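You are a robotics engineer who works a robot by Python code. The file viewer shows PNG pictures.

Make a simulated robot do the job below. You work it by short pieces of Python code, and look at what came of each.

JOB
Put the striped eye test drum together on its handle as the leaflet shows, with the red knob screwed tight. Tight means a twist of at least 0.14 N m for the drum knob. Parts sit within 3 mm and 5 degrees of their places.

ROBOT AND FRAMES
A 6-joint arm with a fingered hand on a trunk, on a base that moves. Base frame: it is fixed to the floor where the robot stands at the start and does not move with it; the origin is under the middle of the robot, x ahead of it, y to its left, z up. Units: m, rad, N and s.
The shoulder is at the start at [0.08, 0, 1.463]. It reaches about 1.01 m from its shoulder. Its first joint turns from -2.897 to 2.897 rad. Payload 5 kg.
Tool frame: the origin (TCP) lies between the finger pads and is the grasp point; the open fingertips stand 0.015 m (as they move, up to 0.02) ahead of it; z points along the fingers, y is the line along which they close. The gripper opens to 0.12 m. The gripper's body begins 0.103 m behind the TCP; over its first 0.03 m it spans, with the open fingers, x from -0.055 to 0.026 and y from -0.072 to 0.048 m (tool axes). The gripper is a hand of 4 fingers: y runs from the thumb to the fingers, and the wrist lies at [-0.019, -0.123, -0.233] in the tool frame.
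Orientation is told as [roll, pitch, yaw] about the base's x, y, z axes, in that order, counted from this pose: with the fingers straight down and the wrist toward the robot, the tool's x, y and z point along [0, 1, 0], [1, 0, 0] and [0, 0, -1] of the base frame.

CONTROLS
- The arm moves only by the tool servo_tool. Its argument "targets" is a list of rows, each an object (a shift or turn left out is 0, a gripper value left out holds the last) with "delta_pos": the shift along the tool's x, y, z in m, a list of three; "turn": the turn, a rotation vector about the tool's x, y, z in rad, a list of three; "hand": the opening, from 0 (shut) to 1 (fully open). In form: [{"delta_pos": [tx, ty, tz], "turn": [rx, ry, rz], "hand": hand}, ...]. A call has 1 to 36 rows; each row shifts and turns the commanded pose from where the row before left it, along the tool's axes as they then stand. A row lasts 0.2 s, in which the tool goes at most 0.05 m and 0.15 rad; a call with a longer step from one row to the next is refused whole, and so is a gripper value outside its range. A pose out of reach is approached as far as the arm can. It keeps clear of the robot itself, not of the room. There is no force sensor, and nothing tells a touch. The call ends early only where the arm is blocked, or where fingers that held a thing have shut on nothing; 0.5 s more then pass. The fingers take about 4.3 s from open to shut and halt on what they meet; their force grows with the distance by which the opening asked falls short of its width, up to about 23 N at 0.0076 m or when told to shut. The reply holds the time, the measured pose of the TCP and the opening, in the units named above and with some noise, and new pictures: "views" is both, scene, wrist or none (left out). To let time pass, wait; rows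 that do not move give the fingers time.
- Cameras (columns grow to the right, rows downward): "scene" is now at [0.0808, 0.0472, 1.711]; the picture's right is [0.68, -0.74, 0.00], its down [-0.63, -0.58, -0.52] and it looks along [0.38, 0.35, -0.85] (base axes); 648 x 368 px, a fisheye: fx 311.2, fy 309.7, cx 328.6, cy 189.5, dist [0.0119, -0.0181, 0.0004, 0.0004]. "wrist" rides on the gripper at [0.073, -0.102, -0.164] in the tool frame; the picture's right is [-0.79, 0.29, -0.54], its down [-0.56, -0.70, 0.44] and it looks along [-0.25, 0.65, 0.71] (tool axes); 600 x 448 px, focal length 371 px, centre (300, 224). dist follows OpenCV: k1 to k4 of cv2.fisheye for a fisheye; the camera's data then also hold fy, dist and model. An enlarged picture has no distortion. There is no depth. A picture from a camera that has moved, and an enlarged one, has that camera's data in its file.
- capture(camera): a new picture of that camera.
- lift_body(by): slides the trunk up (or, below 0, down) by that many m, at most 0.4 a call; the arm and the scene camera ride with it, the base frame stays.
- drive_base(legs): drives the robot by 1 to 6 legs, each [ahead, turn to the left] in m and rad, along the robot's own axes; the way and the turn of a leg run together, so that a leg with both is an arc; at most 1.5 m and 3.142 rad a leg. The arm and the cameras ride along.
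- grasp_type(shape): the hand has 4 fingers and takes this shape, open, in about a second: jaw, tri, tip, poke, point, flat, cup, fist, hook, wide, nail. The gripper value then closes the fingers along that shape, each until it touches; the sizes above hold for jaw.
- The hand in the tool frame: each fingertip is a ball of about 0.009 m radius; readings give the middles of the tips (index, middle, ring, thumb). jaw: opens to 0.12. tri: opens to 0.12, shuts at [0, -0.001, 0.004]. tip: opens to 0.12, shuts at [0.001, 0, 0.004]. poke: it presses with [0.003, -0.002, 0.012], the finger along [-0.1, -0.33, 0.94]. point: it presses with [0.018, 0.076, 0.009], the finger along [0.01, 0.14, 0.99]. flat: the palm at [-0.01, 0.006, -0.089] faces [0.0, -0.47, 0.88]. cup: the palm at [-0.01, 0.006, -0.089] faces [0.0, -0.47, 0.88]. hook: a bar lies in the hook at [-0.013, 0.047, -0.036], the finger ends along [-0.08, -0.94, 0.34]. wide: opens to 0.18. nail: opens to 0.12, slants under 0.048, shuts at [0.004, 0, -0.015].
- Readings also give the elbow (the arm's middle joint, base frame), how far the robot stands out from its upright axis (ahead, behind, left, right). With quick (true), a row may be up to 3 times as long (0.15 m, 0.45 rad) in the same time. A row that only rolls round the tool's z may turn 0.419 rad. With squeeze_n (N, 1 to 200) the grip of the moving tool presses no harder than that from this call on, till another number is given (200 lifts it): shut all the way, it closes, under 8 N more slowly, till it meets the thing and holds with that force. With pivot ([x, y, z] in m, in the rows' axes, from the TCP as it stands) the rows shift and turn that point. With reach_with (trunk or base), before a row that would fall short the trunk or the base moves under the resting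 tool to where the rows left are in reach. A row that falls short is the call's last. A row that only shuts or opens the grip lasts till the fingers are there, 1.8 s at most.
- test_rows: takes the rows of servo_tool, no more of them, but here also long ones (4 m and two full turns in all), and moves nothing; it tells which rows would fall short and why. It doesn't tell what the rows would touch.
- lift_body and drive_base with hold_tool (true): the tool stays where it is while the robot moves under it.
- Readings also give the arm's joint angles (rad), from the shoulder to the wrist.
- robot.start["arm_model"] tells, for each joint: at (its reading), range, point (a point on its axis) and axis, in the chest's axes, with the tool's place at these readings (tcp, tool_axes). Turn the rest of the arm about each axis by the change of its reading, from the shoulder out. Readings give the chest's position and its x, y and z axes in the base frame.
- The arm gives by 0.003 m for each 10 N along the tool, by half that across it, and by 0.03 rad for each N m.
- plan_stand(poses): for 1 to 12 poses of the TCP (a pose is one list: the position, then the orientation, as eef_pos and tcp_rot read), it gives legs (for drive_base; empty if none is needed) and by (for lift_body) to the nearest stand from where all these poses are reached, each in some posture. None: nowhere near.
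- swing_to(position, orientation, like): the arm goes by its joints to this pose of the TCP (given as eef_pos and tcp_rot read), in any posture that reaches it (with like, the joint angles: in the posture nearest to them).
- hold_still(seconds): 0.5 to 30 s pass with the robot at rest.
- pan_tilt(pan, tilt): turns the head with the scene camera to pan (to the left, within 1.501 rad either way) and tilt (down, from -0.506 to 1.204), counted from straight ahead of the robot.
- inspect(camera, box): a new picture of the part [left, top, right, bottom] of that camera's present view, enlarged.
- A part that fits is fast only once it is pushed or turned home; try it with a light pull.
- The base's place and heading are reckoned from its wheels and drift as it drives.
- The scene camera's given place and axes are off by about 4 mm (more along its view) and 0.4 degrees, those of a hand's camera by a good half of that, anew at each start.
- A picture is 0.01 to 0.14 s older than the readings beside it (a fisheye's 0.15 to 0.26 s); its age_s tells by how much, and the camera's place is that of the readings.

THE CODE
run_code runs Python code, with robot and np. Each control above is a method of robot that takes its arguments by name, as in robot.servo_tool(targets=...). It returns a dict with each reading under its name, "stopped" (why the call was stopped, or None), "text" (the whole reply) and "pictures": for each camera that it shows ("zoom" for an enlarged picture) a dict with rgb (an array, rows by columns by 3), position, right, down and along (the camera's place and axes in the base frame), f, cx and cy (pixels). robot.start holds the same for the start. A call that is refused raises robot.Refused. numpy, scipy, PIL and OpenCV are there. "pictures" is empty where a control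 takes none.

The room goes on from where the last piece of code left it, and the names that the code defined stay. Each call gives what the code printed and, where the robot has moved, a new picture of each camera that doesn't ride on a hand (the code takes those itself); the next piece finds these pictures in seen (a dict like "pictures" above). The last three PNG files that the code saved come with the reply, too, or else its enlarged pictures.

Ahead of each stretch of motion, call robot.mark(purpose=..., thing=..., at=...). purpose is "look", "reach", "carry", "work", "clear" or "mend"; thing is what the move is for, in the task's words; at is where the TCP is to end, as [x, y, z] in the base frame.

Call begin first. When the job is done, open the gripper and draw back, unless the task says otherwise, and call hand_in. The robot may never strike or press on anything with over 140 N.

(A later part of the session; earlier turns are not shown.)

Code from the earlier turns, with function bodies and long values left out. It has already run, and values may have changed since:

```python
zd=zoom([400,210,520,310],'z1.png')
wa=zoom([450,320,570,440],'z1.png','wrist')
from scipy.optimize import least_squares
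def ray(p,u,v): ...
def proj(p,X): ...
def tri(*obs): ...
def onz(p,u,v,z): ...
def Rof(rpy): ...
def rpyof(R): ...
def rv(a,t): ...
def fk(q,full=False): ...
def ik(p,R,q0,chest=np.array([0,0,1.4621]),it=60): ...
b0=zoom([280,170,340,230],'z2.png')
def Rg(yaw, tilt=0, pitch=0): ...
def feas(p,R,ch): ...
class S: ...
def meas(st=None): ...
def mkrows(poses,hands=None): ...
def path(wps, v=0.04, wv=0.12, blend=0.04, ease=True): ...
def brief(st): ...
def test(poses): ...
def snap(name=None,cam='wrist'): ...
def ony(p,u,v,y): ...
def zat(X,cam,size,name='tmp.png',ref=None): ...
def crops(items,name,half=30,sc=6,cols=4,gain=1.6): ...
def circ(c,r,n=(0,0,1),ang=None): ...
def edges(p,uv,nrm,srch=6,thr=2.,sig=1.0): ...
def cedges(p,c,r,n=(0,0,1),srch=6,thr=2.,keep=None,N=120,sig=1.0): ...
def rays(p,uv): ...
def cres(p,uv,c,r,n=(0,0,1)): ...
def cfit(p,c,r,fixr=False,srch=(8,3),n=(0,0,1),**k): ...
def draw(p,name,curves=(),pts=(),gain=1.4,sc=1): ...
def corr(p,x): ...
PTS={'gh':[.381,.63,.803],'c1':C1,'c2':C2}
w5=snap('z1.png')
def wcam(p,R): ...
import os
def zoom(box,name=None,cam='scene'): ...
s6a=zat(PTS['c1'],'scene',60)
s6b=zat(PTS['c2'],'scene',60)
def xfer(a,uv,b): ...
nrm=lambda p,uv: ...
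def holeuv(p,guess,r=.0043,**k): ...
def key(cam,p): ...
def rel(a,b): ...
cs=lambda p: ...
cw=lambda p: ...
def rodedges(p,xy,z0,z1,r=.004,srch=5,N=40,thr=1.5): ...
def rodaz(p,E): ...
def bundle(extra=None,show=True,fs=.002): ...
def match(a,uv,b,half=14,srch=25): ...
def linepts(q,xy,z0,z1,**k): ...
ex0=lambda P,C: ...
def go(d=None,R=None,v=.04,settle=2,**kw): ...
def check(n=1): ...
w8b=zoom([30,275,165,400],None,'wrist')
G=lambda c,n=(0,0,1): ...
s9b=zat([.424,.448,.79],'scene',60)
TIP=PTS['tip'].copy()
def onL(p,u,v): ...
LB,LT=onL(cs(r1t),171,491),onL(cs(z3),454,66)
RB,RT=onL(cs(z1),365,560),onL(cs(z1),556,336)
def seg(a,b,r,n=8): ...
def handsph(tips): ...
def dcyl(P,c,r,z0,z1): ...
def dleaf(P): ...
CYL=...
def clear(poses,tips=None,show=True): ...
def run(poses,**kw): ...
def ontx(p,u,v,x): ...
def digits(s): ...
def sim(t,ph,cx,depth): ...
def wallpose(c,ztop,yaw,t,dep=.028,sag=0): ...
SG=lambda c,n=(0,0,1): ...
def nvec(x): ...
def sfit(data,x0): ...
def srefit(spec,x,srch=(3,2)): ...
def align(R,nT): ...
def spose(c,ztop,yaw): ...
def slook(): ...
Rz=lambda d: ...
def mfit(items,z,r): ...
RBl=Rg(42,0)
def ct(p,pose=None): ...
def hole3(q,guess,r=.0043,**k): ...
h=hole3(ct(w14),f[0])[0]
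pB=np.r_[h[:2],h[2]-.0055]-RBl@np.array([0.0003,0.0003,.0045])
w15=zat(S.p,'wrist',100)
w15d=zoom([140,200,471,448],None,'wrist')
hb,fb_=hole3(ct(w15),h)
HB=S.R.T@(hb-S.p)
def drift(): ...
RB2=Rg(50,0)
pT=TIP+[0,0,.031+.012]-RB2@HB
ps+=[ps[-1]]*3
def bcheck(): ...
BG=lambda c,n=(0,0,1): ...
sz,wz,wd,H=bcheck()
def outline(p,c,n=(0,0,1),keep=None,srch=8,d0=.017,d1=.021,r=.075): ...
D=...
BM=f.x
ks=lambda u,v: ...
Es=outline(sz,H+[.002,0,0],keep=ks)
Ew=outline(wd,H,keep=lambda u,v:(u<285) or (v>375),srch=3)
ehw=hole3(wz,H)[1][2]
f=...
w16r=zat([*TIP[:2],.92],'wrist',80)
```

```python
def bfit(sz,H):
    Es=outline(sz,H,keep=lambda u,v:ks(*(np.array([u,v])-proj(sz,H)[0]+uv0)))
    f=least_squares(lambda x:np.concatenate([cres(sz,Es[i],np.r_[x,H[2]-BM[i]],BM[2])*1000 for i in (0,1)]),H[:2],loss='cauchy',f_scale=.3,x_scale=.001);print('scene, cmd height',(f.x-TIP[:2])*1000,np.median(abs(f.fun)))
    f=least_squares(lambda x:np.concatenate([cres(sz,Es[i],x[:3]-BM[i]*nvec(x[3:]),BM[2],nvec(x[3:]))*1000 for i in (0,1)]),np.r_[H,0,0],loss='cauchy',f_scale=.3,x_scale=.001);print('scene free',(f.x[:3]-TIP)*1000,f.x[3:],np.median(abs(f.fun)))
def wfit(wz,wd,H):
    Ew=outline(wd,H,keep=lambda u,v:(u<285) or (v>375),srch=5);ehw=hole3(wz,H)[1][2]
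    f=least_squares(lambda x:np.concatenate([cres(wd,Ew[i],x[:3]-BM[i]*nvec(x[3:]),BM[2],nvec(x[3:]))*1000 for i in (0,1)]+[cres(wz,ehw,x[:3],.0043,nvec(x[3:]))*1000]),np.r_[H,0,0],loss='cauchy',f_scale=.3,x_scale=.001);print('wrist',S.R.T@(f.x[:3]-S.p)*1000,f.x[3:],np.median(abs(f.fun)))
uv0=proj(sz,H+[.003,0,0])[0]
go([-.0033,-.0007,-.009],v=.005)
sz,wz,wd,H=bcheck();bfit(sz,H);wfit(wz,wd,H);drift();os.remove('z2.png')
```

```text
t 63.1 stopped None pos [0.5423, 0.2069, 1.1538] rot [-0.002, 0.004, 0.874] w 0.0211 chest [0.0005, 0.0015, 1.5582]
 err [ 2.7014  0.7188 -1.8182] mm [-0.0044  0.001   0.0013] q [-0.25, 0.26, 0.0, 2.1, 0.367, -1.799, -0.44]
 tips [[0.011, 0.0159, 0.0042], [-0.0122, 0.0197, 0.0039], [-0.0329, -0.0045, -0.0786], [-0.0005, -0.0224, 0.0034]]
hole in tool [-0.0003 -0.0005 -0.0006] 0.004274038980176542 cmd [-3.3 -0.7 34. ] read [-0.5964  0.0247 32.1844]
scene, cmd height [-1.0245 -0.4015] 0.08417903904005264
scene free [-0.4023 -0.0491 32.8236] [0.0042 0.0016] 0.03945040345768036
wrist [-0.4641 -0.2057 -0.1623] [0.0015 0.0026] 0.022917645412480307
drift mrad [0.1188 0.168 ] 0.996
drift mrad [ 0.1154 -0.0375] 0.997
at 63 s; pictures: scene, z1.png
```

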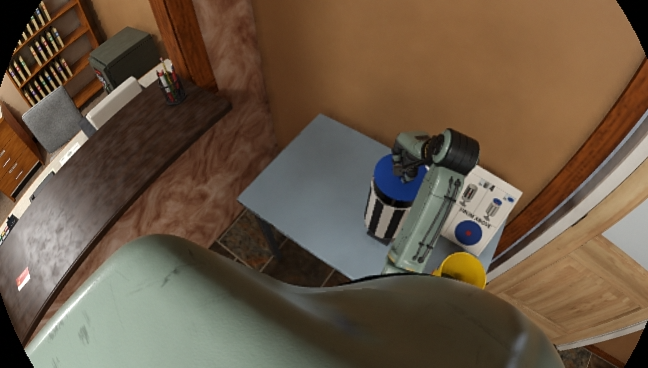

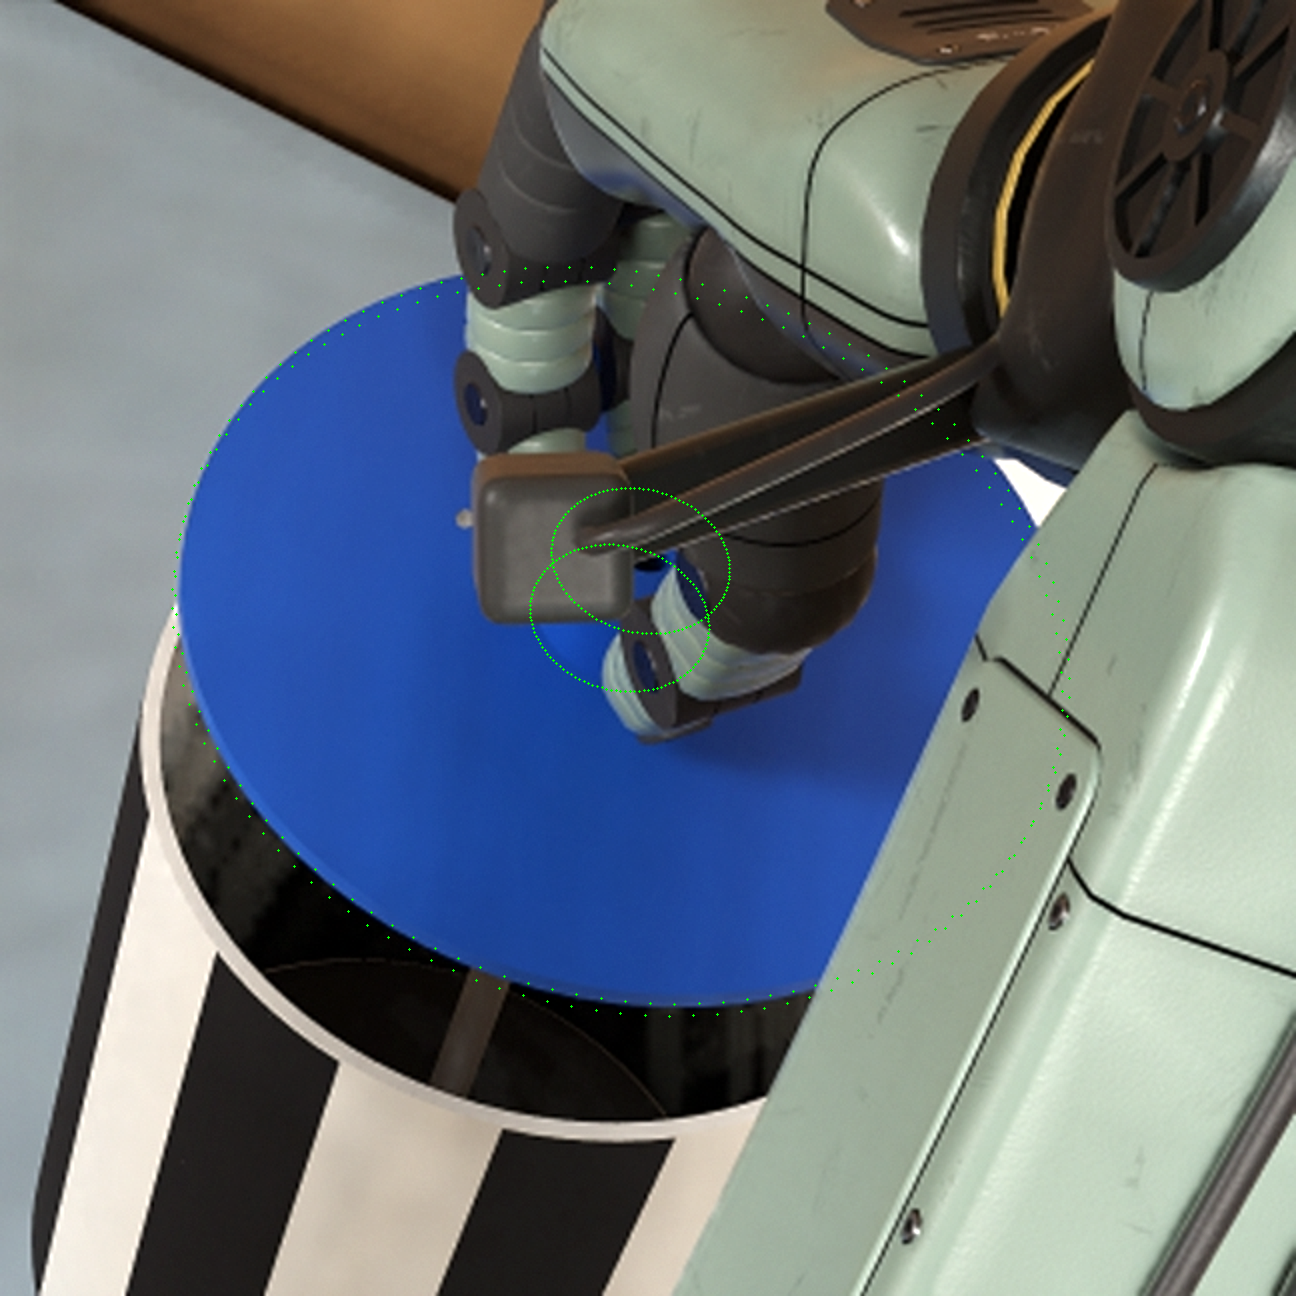

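```python
go([.0003,.0001,-.0065],v=.003)
sz,wz,wd,H=bcheck();bfit(sz,H);wfit(wz,wd,H);os.remove('z1.png')
```

```text
t 64.6 stopped None pos [0.5407, 0.2061, 1.1488] rot [-0.002, 0.004, 0.874] w 0.0211 chest [0.0005, 0.0015, 1.5582]
 err [ 0.8014 -0.1812 -0.3182] mm [-0.0044  0.001   0.0013] q [-0.248, 0.253, 0.0, 2.091, 0.365, -1.784, -0.445]
 tips [[0.011, 0.0159, 0.0042], [-0.0122, 0.0197, 0.0039], [-0.0329, -0.0045, -0.0786], [-0.0005, -0.0224, 0.0034]]
hole in tool [-0.0003 -0.0004 -0.0005] 0.0042725045123739305 cmd [-3.  -0.6 27.5] read [-2.1964 -0.7753 27.1844]
scene, cmd height [ 0.0923 -0.2642] 0.05851487875722233
scene free [ 0.0995 -0.2914 27.4208] [ 0.0053 -0.001 ] 0.035938919082448284
wrist [-0.4324 -0.2491 -0.2503] [0.0033 0.0018] 0.026310710530736553
at 65 s; pictures: scene, z2.png
```

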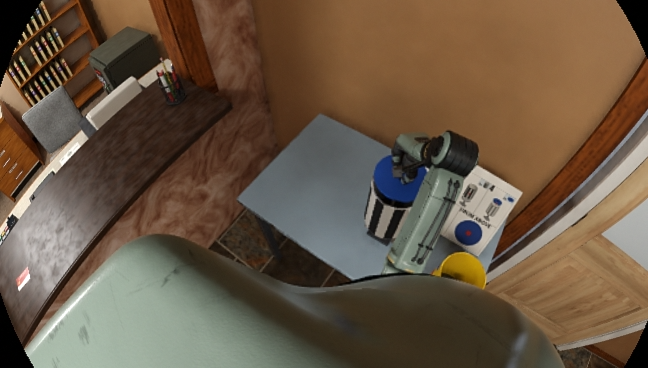

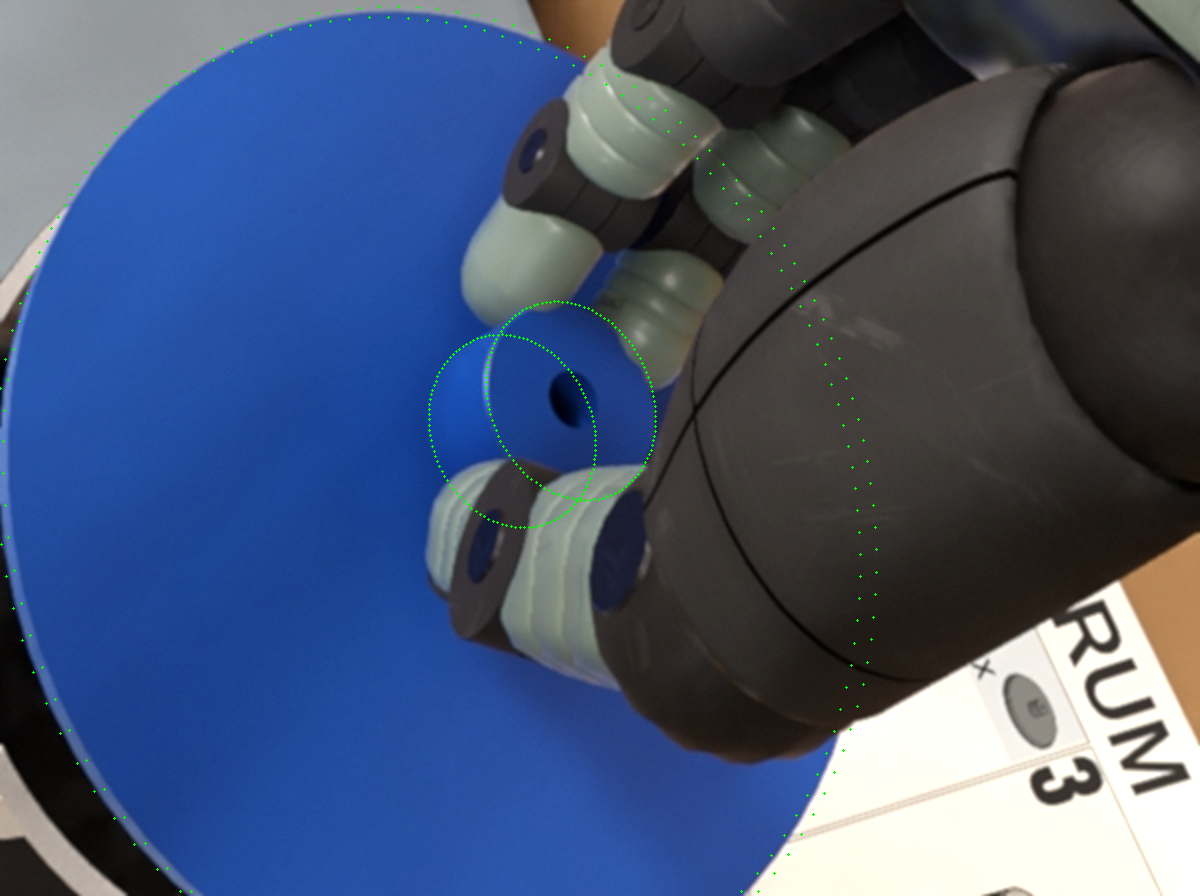

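```python
ps=[(S.p+[0,0,-d],S.R) for d in (.004,.011,.019,.026,.031,.035,.038,.0402,.0402,.0402)]
run(ps)
sz,wz,wd,H=bcheck();bfit(sz,H);draw(wz,'z3.png',sc=2);
```

```text
t 66.9 stopped None pos [0.5394, 0.2058, 1.1097] rot [-0.002, 0.004, 0.874] w 0.0213 chest [0.0, 0.0013, 1.5582]
 err [-0.4986 -0.4812  0.7818] mm [-0.0044  0.001   0.0013] q [-0.25, 0.195, 0.0, 2.033, 0.358, -1.677, -0.485]
 tips [[0.011, 0.0159, 0.0042], [-0.0122, 0.0197, 0.0039], [-0.0329, -0.0045, -0.0786], [-0.0005, -0.0224, 0.0034]]
hole in tool [-0.0047  0.0049  0.0078] 0.00406356705420328 cmd [ -3.   -0.6 -12.7] read [ -3.4964  -1.0753 -11.9156]
scene, cmd height [0.5247 0.4237] 0.06531300601163303
scene free [  0.6703   0.3755 -13.0466] [ 0.0015 -0.0053] 0.03401651002803152
at 67 s; pictures: scene, z1.png, z2.png, z3.png
```

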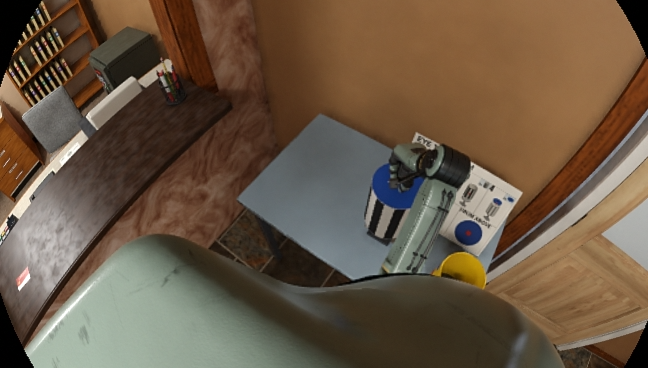

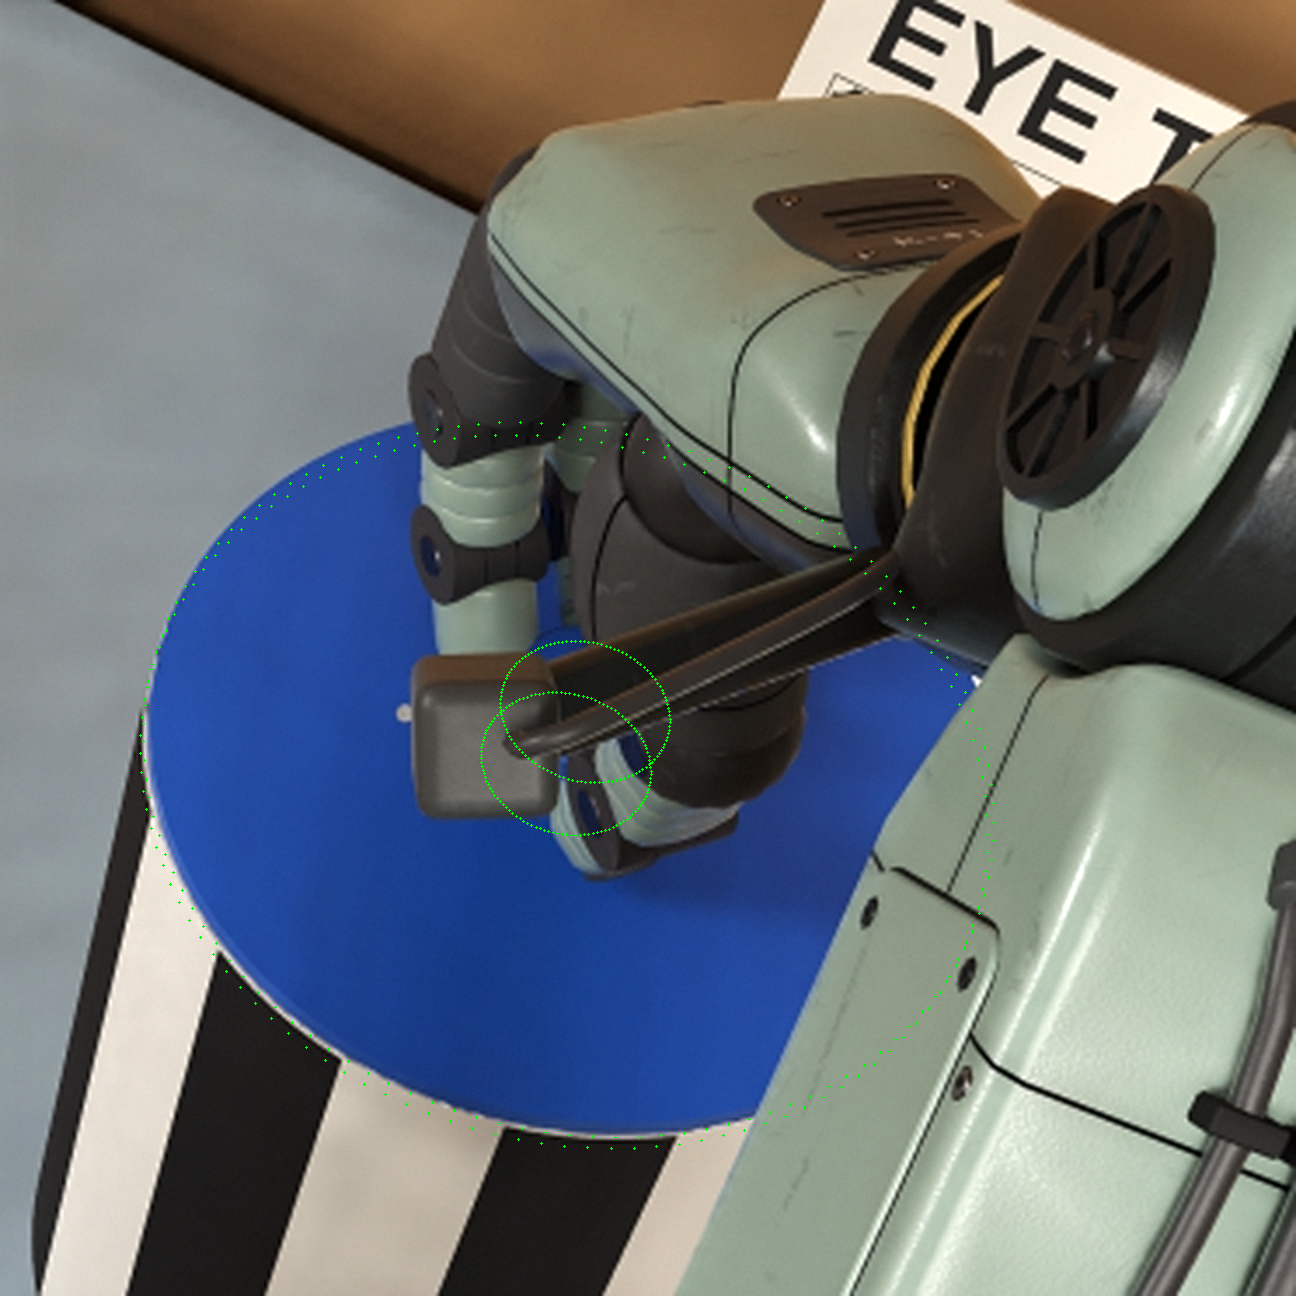

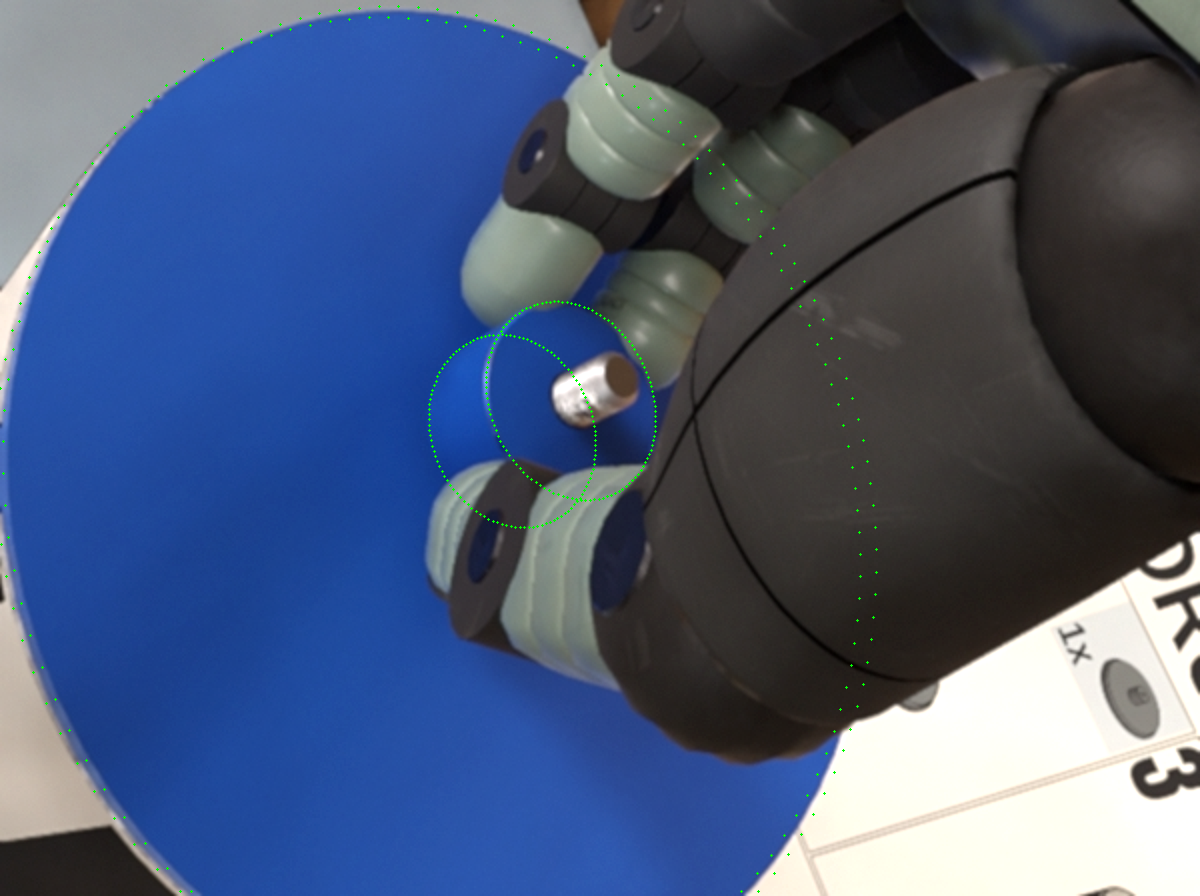

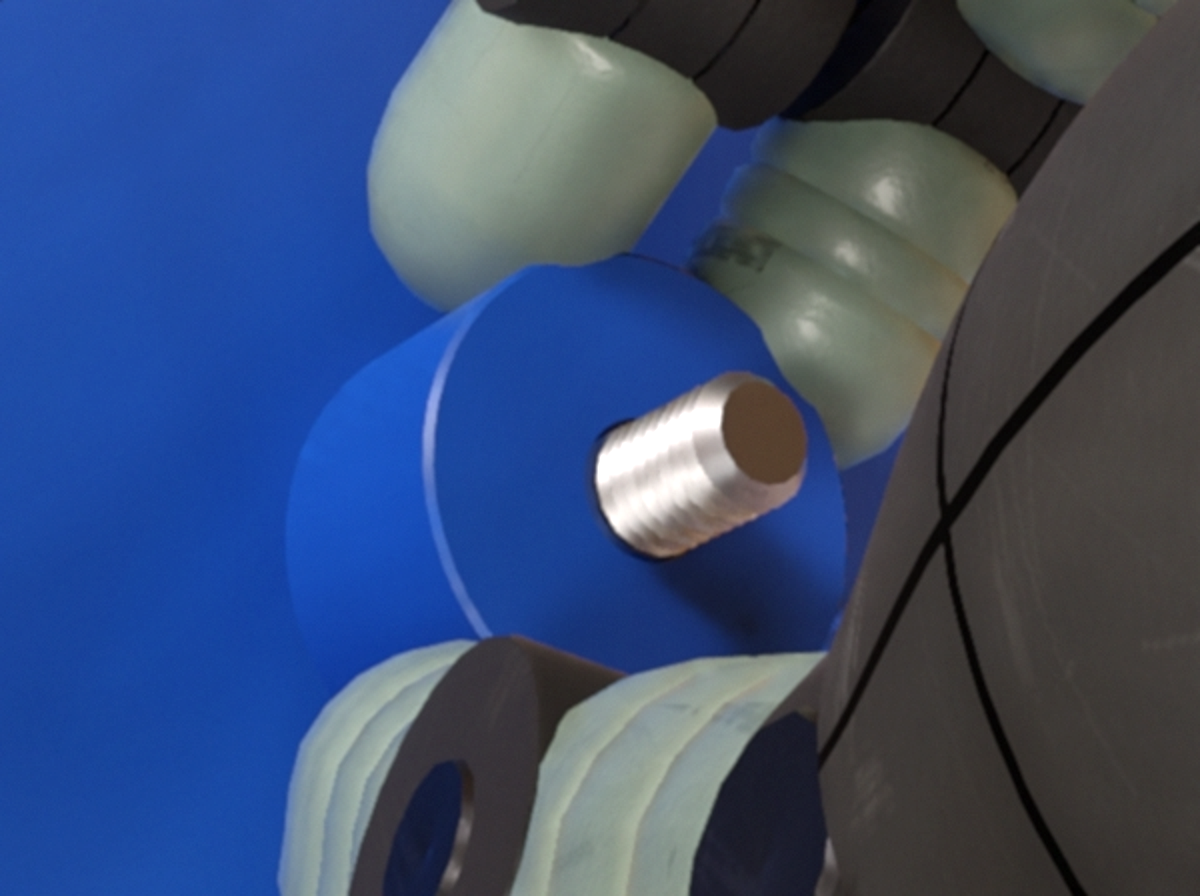

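```python
go([0,0,-.002],settle=0,quiet=True)
robot.mark(purpose='clear',thing='blue disc',at=(S.p+[0,0,.06]).tolist())
run([(S.p,S.R)],hand=.45)
w17=zat(TIP,'wrist',80);tw,ft=hole3(ct(w17),TIP+[-.003,0,0],r=.003);print('tip by wrist, cmd frame',tw,ft[1],ft[3],'in tool',S.R.T@(tw-S.p))
q=cs(zd);fy=cfit(q,onz(q,368,330,.961),.075,srch=(12,6,3),keep=lambda u,v:v<360+(u-250)*.45);print(fy[0],fy[1],fy[3])
CYL['yellow']=(fy[0],.075,.76,.961);CYL['drum']=(TIP,.075,.88,1.094)
KN=onz(cw(wa),234,137,.769);print(KN)
T3=[[.011,.035,.005],[-.011,.035,.005],[-.036,.017,-.033],[0,-.035,.004]]
for yaw in (-90,-75,-60,-45,-30,-15): print(yaw,end=' ');clear([(np.r_[KN[:2],.777],Rg(yaw,0))],T3)
zat(TIP-[0,0,.03],'scene',80,'z1.png');
```

```text
t 69.0 stopped None pos [0.5403, 0.2064, 1.1081] rot [-0.001, 0.002, 0.872] w 0.0561 chest [0.0004, -0.0001, 1.5572]
 err [0.4014 0.1188 1.1818] mm [-0.0022  0.0005 -0.0007] q [-0.25, 0.192, 0.0, 2.032, 0.358, -1.672, -0.487]
 tips [[0.0117, 0.0403, 0.0051], [-0.0117, 0.0353, 0.0044], [-0.0336, -0.008, -0.0655], [0.0001, -0.035, 0.0031]]
tip by wrist, cmd frame [0.5413 0.2057 1.1206] 0.0029478927152073986 0.020066129888386727 in tool [-0.0015  0.0005 -0.0137]
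[ 0.5052 -0.0969  0.961 ] 0.07509197790658698 0.03573572598153385
[ 0.6449 -0.0641  0.769 ]
-90 {'rod': 0.093, 'grey': 0.09, 'yellow': 0.004, 'drum': 0.022, 'leaf': 0.038, 'table': 0.0} joint margin -9
-75 {'rod': 0.095, 'grey': 0.077, 'yellow': 0.007, 'drum': 0.024, 'leaf': 0.029, 'table': 0.0} joint margin -9
-60 {'rod': 0.105, 'grey': 0.083, 'yellow': -0.0, 'drum': 0.034, 'leaf': 0.021, 'table': 0.0} joint margin 0.616
-45 {'rod': 0.127, 'grey': 0.076, 'yellow': -0.017, 'drum': 0.056, 'leaf': 0.015, 'table': 0.0} joint margin 0.776
-30 {'rod': 0.131, 'grey': 0.074, 'yellow': -0.038, 'drum': 0.06, 'leaf': 0.01, 'table': 0.0} joint margin 0.859
-15 {'rod': 0.144, 'grey': 0.085, 'yellow': -0.051, 'drum': 0.073, 'leaf': 0.008, 'table': 0.0} joint margin 0.884
at 69 s; pictures: scene, z1.png
```

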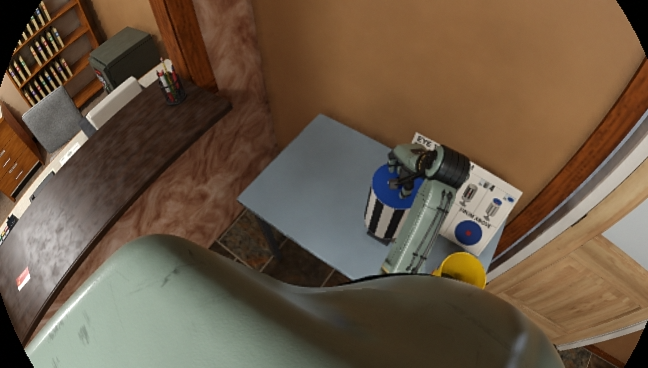

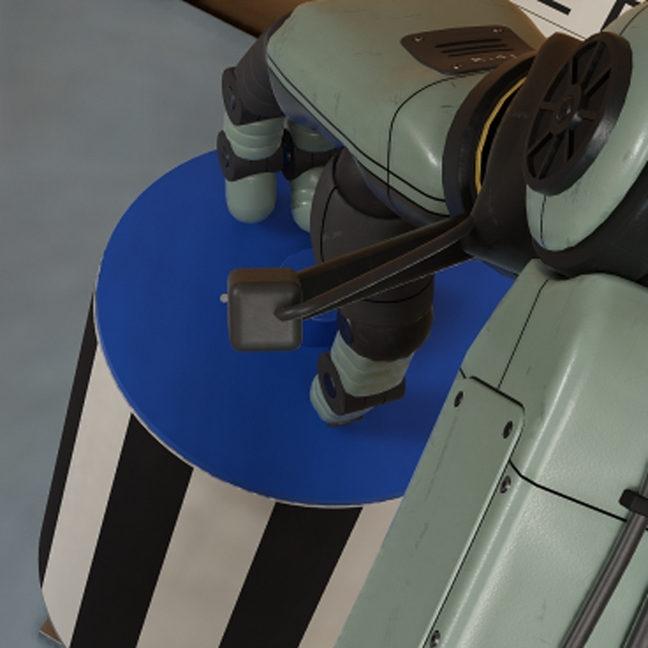

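```python
def handsph(tips):
    s=[]
    for x in (.01,-.016,-.041): s+=seg((x,-.04,-.128),(x,.033,-.097),.019)
    s+=seg((-.019,-.06,-.152),(-.019,-.123,-.233),.038)+seg((.077,-.11,-.174),(0,-.1,-.2),.02)
    for x,t in zip((.008,-.014,-.036),tips[:3]):
        mid=(x,max(t[1]+.003,.055),-.05);s+=seg((x,.033,-.097),mid,.012,5)+seg(mid,t,.0095,6)
    t=tips[3];mid=(.005,min(t[1],-.05),-.05);s+=seg((.012,-.03,-.11),mid,.016,5)+seg(mid,t,.0095,6)
    return np.array(s)
for t in (0,-6,-12):
    for yaw in (-80,-72,-64,-56,-48):
        R=Rg(yaw,t);print(t,yaw,end=' ');clear([(np.r_[KN[:2],z],R) for z in (1.1,1.0,.95,.9,.87,.84,.81,.79,.777)],T3)
```

```text
0 -80 {'rod': 0.093, 'grey': 0.08, 'yellow': 0.008, 'drum': 0.022, 'leaf': 0.034, 'table': 0.002} joint margin -9
0 -72 {'rod': 0.096, 'grey': 0.077, 'yellow': 0.008, 'drum': 0.025, 'leaf': 0.029, 'table': 0.002} joint margin 0.152
0 -64 {'rod': 0.101, 'grey': 0.08, 'yellow': 0.005, 'drum': 0.03, 'leaf': 0.025, 'table': 0.002} joint margin 0.214
0 -56 {'rod': 0.11, 'grey': 0.086, 'yellow': -0.0, 'drum': 0.039, 'leaf': 0.021, 'table': 0.002} joint margin 0.274
0 -48 {'rod': 0.122, 'grey': 0.081, 'yellow': -0.006, 'drum': 0.051, 'leaf': 0.017, 'table': 0.002} joint margin 0.331
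-6 -80 {'rod': 0.095, 'grey': 0.091, 'yellow': 0.02, 'drum': 0.024, 'leaf': 0.034, 'table': 0.0} joint margin -9
-6 -72 {'rod': 0.092, 'grey': 0.09, 'yellow': 0.02, 'drum': 0.021, 'leaf': 0.03, 'table': 0.0} joint margin -9
-6 -64 {'rod': 0.096, 'grey': 0.079, 'yellow': 0.018, 'drum': 0.025, 'leaf': 0.025, 'table': 0.0} joint margin -9
-6 -56 {'rod': 0.1, 'grey': 0.08, 'yellow': 0.013, 'drum': 0.029, 'leaf': 0.021, 'table': 0.0} joint margin 0.223
-6 -48 {'rod': 0.107, 'grey': 0.075, 'yellow': 0.009, 'drum': 0.036, 'leaf': 0.018, 'table': 0.0} joint margin 0.282
-12 -80 {'rod': 0.097, 'grey': 0.102, 'yellow': 0.031, 'drum': 0.026, 'leaf': 0.018, 'table': -0.001} joint margin -9
-12 -72 {'rod': 0.091, 'grey': 0.097, 'yellow': 0.033, 'drum': 0.02, 'leaf': 0.03, 'table': -0.001} joint margin -9
-12 -64 {'rod': 0.089, 'grey': 0.089, 'yellow': 0.031, 'drum': 0.018, 'leaf': 0.025, 'table': -0.001} joint margin -9
-12 -56 {'rod': 0.09, 'grey': 0.082, 'yellow': 0.027, 'drum': 0.019, 'leaf': 0.021, 'table': -0.001} joint margin -9
-12 -48 {'rod': 0.095, 'grey': 0.07, 'yellow': 0.022, 'drum': 0.024, 'leaf': 0.018, 'table': -0.001} joint margin 0.242
at 69 s; pictures: none, as the robot has not moved
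```

```python
RK=Rg(-56,-6)
ps=path([(S.p+[0,0,.06],S.R),([.62,.03,1.14],Rg(-20,-3)),([.645,-.06,1.06],Rg(-52,-6)),([.645,-.062,.95],RK)],v=.04,wv=.14,blend=.03);ps+=[ps[-1]]*2
clear(ps[3:],T3);test(ps)
robot.mark(purpose='reach',thing='red knob',at=[.645,-.062,.777])
run(ps,hands=[.45]*4+[.42]*(len(ps)-4))
w18=snap('z1.png');w18k=zat(KN,'wrist',80,'z2.png');s18=zat(TIP-[0,0,.08],'scene',110,'z3.png')
```

```text
{'rod': 0.034, 'grey': 0.173, 'yellow': 0.044, 'drum': 0.047, 'leaf': 0.105, 'table': 0.173} joint margin 0.216
21 every row is in reach
fingertips at the last pose, as now bent (base frame): [[0.677, -0.089, 0.944], [0.655, -0.098, 0.948], [0.62, -0.07, 1.019], [0.626, -0.033, 0.947]]
t 73.4 stopped None pos [0.6453, -0.0616, 0.9509] rot [-0.109, -0.004, -0.978] w 0.0508 chest [0.0006, 0.0001, 1.5572]
 err [0.3 0.4 0.9] mm [-0.0057  0.0013 -0.0006] q [-0.087, 0.311, 0.0, 1.377, -0.614, -1.449, 1.031]
 tips [[0.0115, 0.0348, 0.0047], [-0.0119, 0.0343, 0.0052], [-0.0332, -0.0078, -0.0651], [0.0001, -0.035, 0.0031]]
at 73 s; pictures: scene, z1.png, z2.png, z3.png
```

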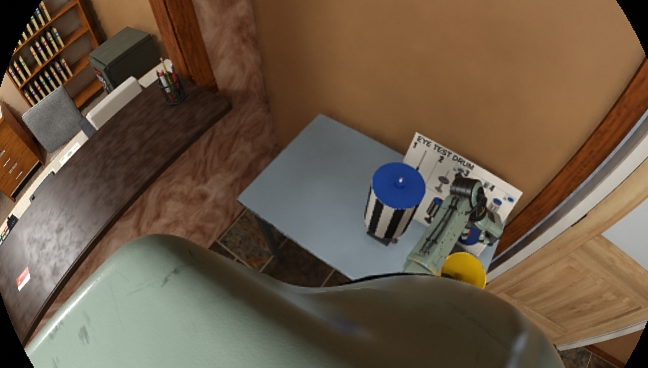

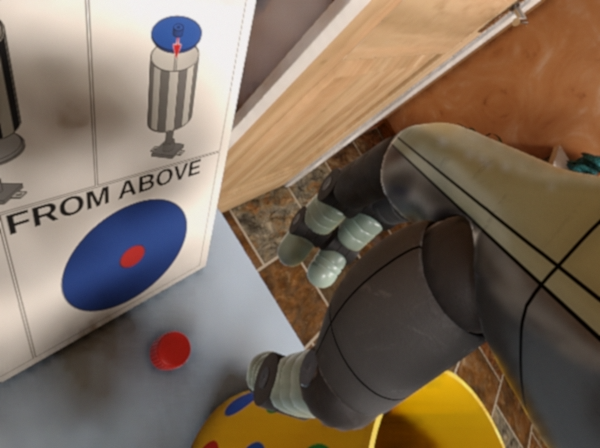

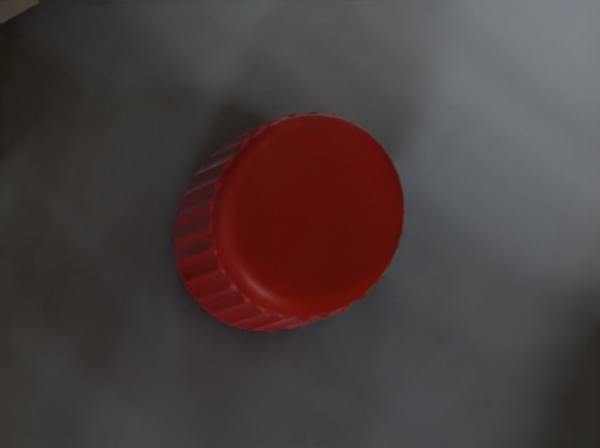

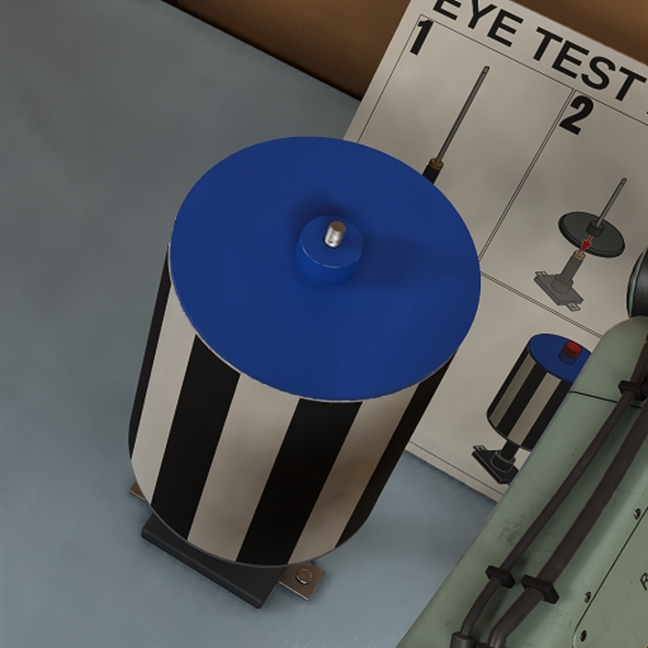

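```python
def redq(p):
    im=p['rgb'].astype(float);return {**p,'rgb':np.repeat(np.clip((im[...,0]-im[...,1])/(im[...,0]+im[...,1]+10)*500,0,160)[...,None],3,2)}
def koutline(p,c,n,h,r,keep=None,srch=8,d0=.001):
    ang=np.linspace(0,2*np.pi,240,endpoint=False);n=np.array(n,float);P=circ(c,r,n,ang)
    near=((P-c)*(p['position']-P)).sum(1)>0
    nr=proj(p,P)-proj(p,c);nr/=np.linalg.norm(nr,axis=1)[:,None]
    P=P-np.outer(np.where(near,h,d0),n);uv=proj(p,P);q=redq(p)
    m=np.array([keep(*u) for u in uv]) if keep else np.ones(len(uv),bool)
    return edges(q,uv[m&~near],nr[m&~near],srch,8),edges(q,uv[m&near],nr[m&near],srch,8)
q=ct(w18k);ZT=.7608
x=np.r_[onz(q,308,215,.777)[:2],.017,.015]
for s_ in (16,8,4):
    E=koutline(q,np.r_[x[:2],ZT+x[2]],(0,0,1),x[2],x[3],srch=s_)
    f=least_squares(lambda x:np.concatenate([cres(q,E[0],np.r_[x[:2],ZT+x[2]-.001],x[3]),cres(q,E[1],np.r_[x[:2],ZT],x[3])])*1000,x,loss='cauchy',f_scale=.3,x_scale=.001);x=f.x;print(x,len(E[0]),len(E[1]),np.median(abs(f.fun)))
KN=np.r_[x[:2],ZT+x[2]];KH,KR=x[2],x[3]
KG=lambda c,n=(0,0,1):[circ(np.array(c)-np.array(n)*d,KR,n) for d in (.001,KH)]
draw(q,'z1.png',KG(KN),sc=2,gain=1.8)
draw(ct(w18),'z2.png',[circ(np.r_[CYL['yellow'][0][:2],z],.075) for z in (.761,.961)]+[np.linspace(LB,RB,80),np.linspace(RT,RB,80)],sc=2,gain=1.2)
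draw(cw(wa),'z3.png',KG(KN));
for t in (0,-6,-10):
    for yaw in (-72,-64,-56,-48):
        R=Rg(yaw,t);print(t,yaw,end=' ');clear([(np.r_[KN[:2],z],R) for z in (.95,.9,.87,.84,.81,.79,.777)],T3)
```

```text
[ 0.649  -0.0653  0.0169  0.0153] 129 111 0.0648414655396749
[ 0.649  -0.0652  0.0169  0.0153] 129 110 0.06996802973132342
[ 0.649  -0.0653  0.0169  0.0153] 129 108 0.06983219267013216
0 -72 {'rod': 0.098, 'grey': 0.078, 'yellow': 0.012, 'drum': 0.027, 'leaf': 0.025, 'table': 0.002} joint margin 0.219
0 -64 {'rod': 0.103, 'grey': 0.082, 'yellow': 0.008, 'drum': 0.032, 'leaf': 0.021, 'table': 0.002} joint margin 0.514
0 -56 {'rod': 0.112, 'grey': 0.087, 'yellow': 0.003, 'drum': 0.041, 'leaf': 0.017, 'table': 0.002} joint margin 0.632
0 -48 {'rod': 0.124, 'grey': 0.084, 'yellow': -0.004, 'drum': 0.053, 'leaf': 0.014, 'table': 0.002} joint margin 0.704
-6 -72 {'rod': 0.095, 'grey': 0.091, 'yellow': 0.024, 'drum': 0.024, 'leaf': 0.026, 'table': 0.0} joint margin -9
-6 -64 {'rod': 0.098, 'grey': 0.082, 'yellow': 0.021, 'drum': 0.027, 'leaf': 0.021, 'table': 0.0} joint margin -9
-6 -56 {'rod': 0.102, 'grey': 0.081, 'yellow': 0.016, 'drum': 0.031, 'leaf': 0.017, 'table': 0.0} joint margin 0.44
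-6 -48 {'rod': 0.109, 'grey': 0.078, 'yellow': 0.012, 'drum': 0.038, 'leaf': 0.014, 'table': 0.0} joint margin 0.594
-10 -72 {'rod': 0.095, 'grey': 0.093, 'yellow': 0.032, 'drum': 0.024, 'leaf': 0.026, 'table': -0.0} joint margin -9
-10 -64 {'rod': 0.095, 'grey': 0.085, 'yellow': 0.03, 'drum': 0.024, 'leaf': 0.022, 'table': -0.0} joint margin -9
-10 -56 {'rod': 0.096, 'grey': 0.082, 'yellow': 0.026, 'drum': 0.025, 'leaf': 0.018, 'table': -0.0} joint margin -9
-10 -48 {'rod': 0.101, 'grey': 0.075, 'yellow': 0.021, 'drum': 0.03, 'leaf': 0.014, 'table': -0.0} joint margin 0.45
at 73 s; pictures: z1.png, z2.png, z3.png
```

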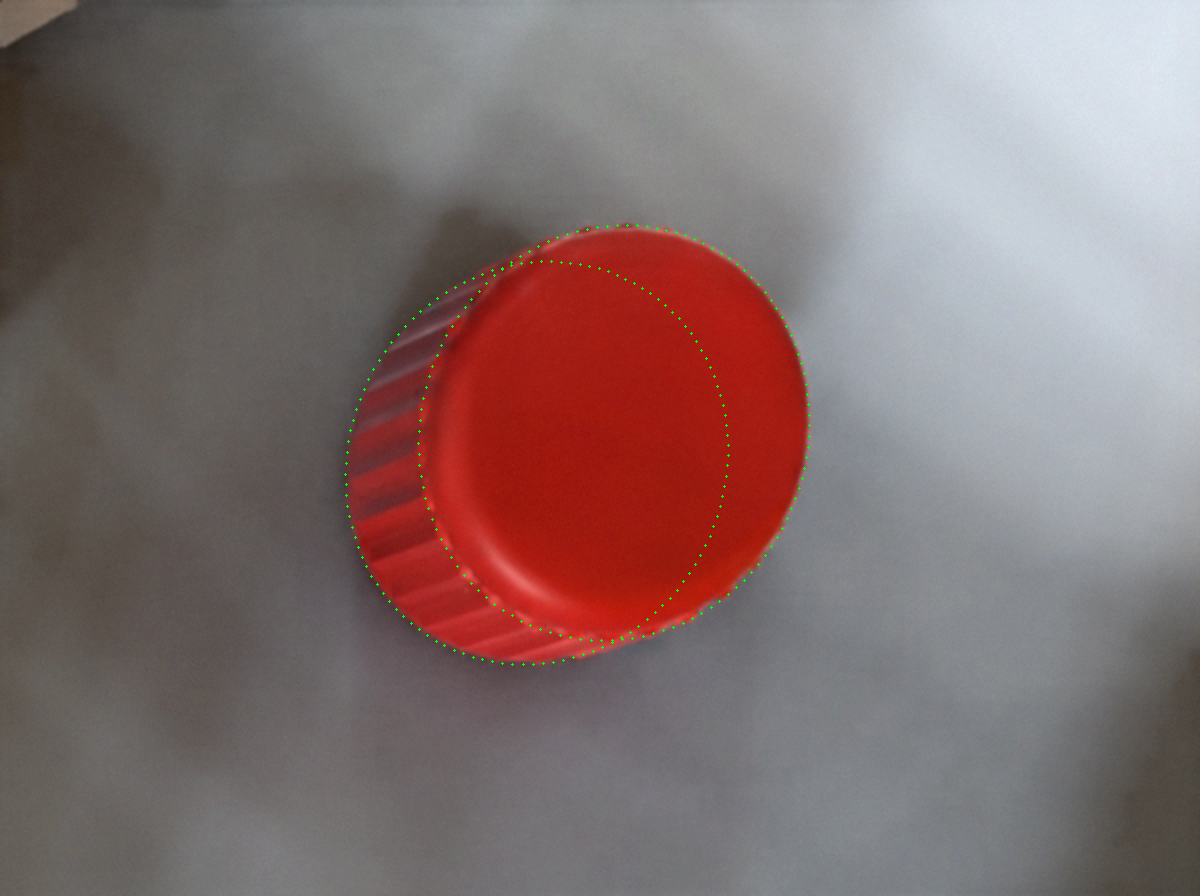

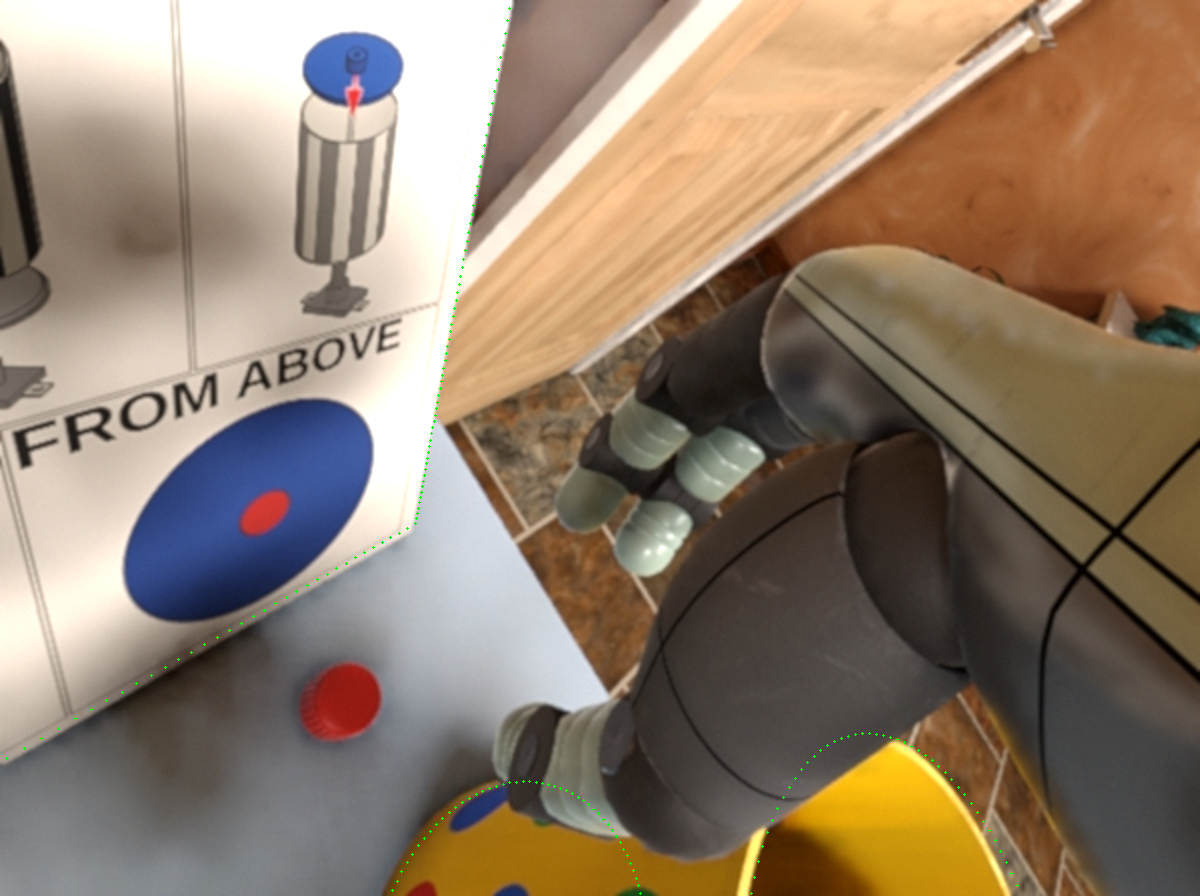

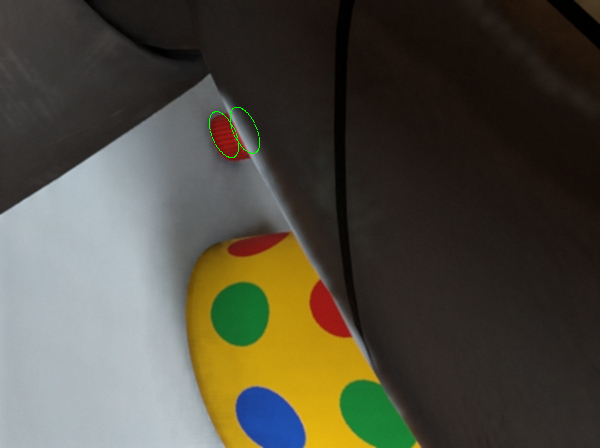

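```python
RK=Rg(-57,-5)
pK=np.r_[KN[:2],ZT+.0118]-RK@np.array([0,0,.004])
ps=path([(pK+[0,0,.028],RK)],v=.03);ps+=[ps[-1]]*2
clear(ps+[(pK,RK)],T3);test(ps+[(pK,RK)])
run(ps,hand=.38)
w19k=zat(KN,'wrist',90);q=ct(w19k)
draw(q,'z1.png',KG(KN),sc=2,gain=1.6);zat([.6,-.05,.93],'scene',100,'z2.png');
```

```text
{'rod': 0.1, 'grey': 0.081, 'yellow': 0.015, 'drum': 0.03, 'leaf': 0.017, 'table': 0.0} joint margin 0.453
10 every row is in reach
fingertips at the last pose, as now bent (base frame): [[0.679, -0.088, 0.771], [0.658, -0.101, 0.773], [0.623, -0.073, 0.845], [0.631, -0.036, 0.774]]
t 75.4 stopped None pos [0.6513, -0.0651, 0.8048] rot [-0.086, 0.0, -0.997] w 0.0461 chest [0.0006, -0.0, 1.5572]
 err [ 2.0425 -0.0374  0.2152] mm [ 0.0007 -0.0011 -0.0022] q [-0.077, 0.435, 0.0, 0.745, -0.714, -1.031, 1.377]
 tips [[0.0109, 0.0315, 0.0039], [-0.0113, 0.031, 0.0044], [-0.0336, -0.0072, -0.066], [0.0003, -0.0333, 0.0028]]
at 75 s; pictures: scene, z1.png, z2.png
```

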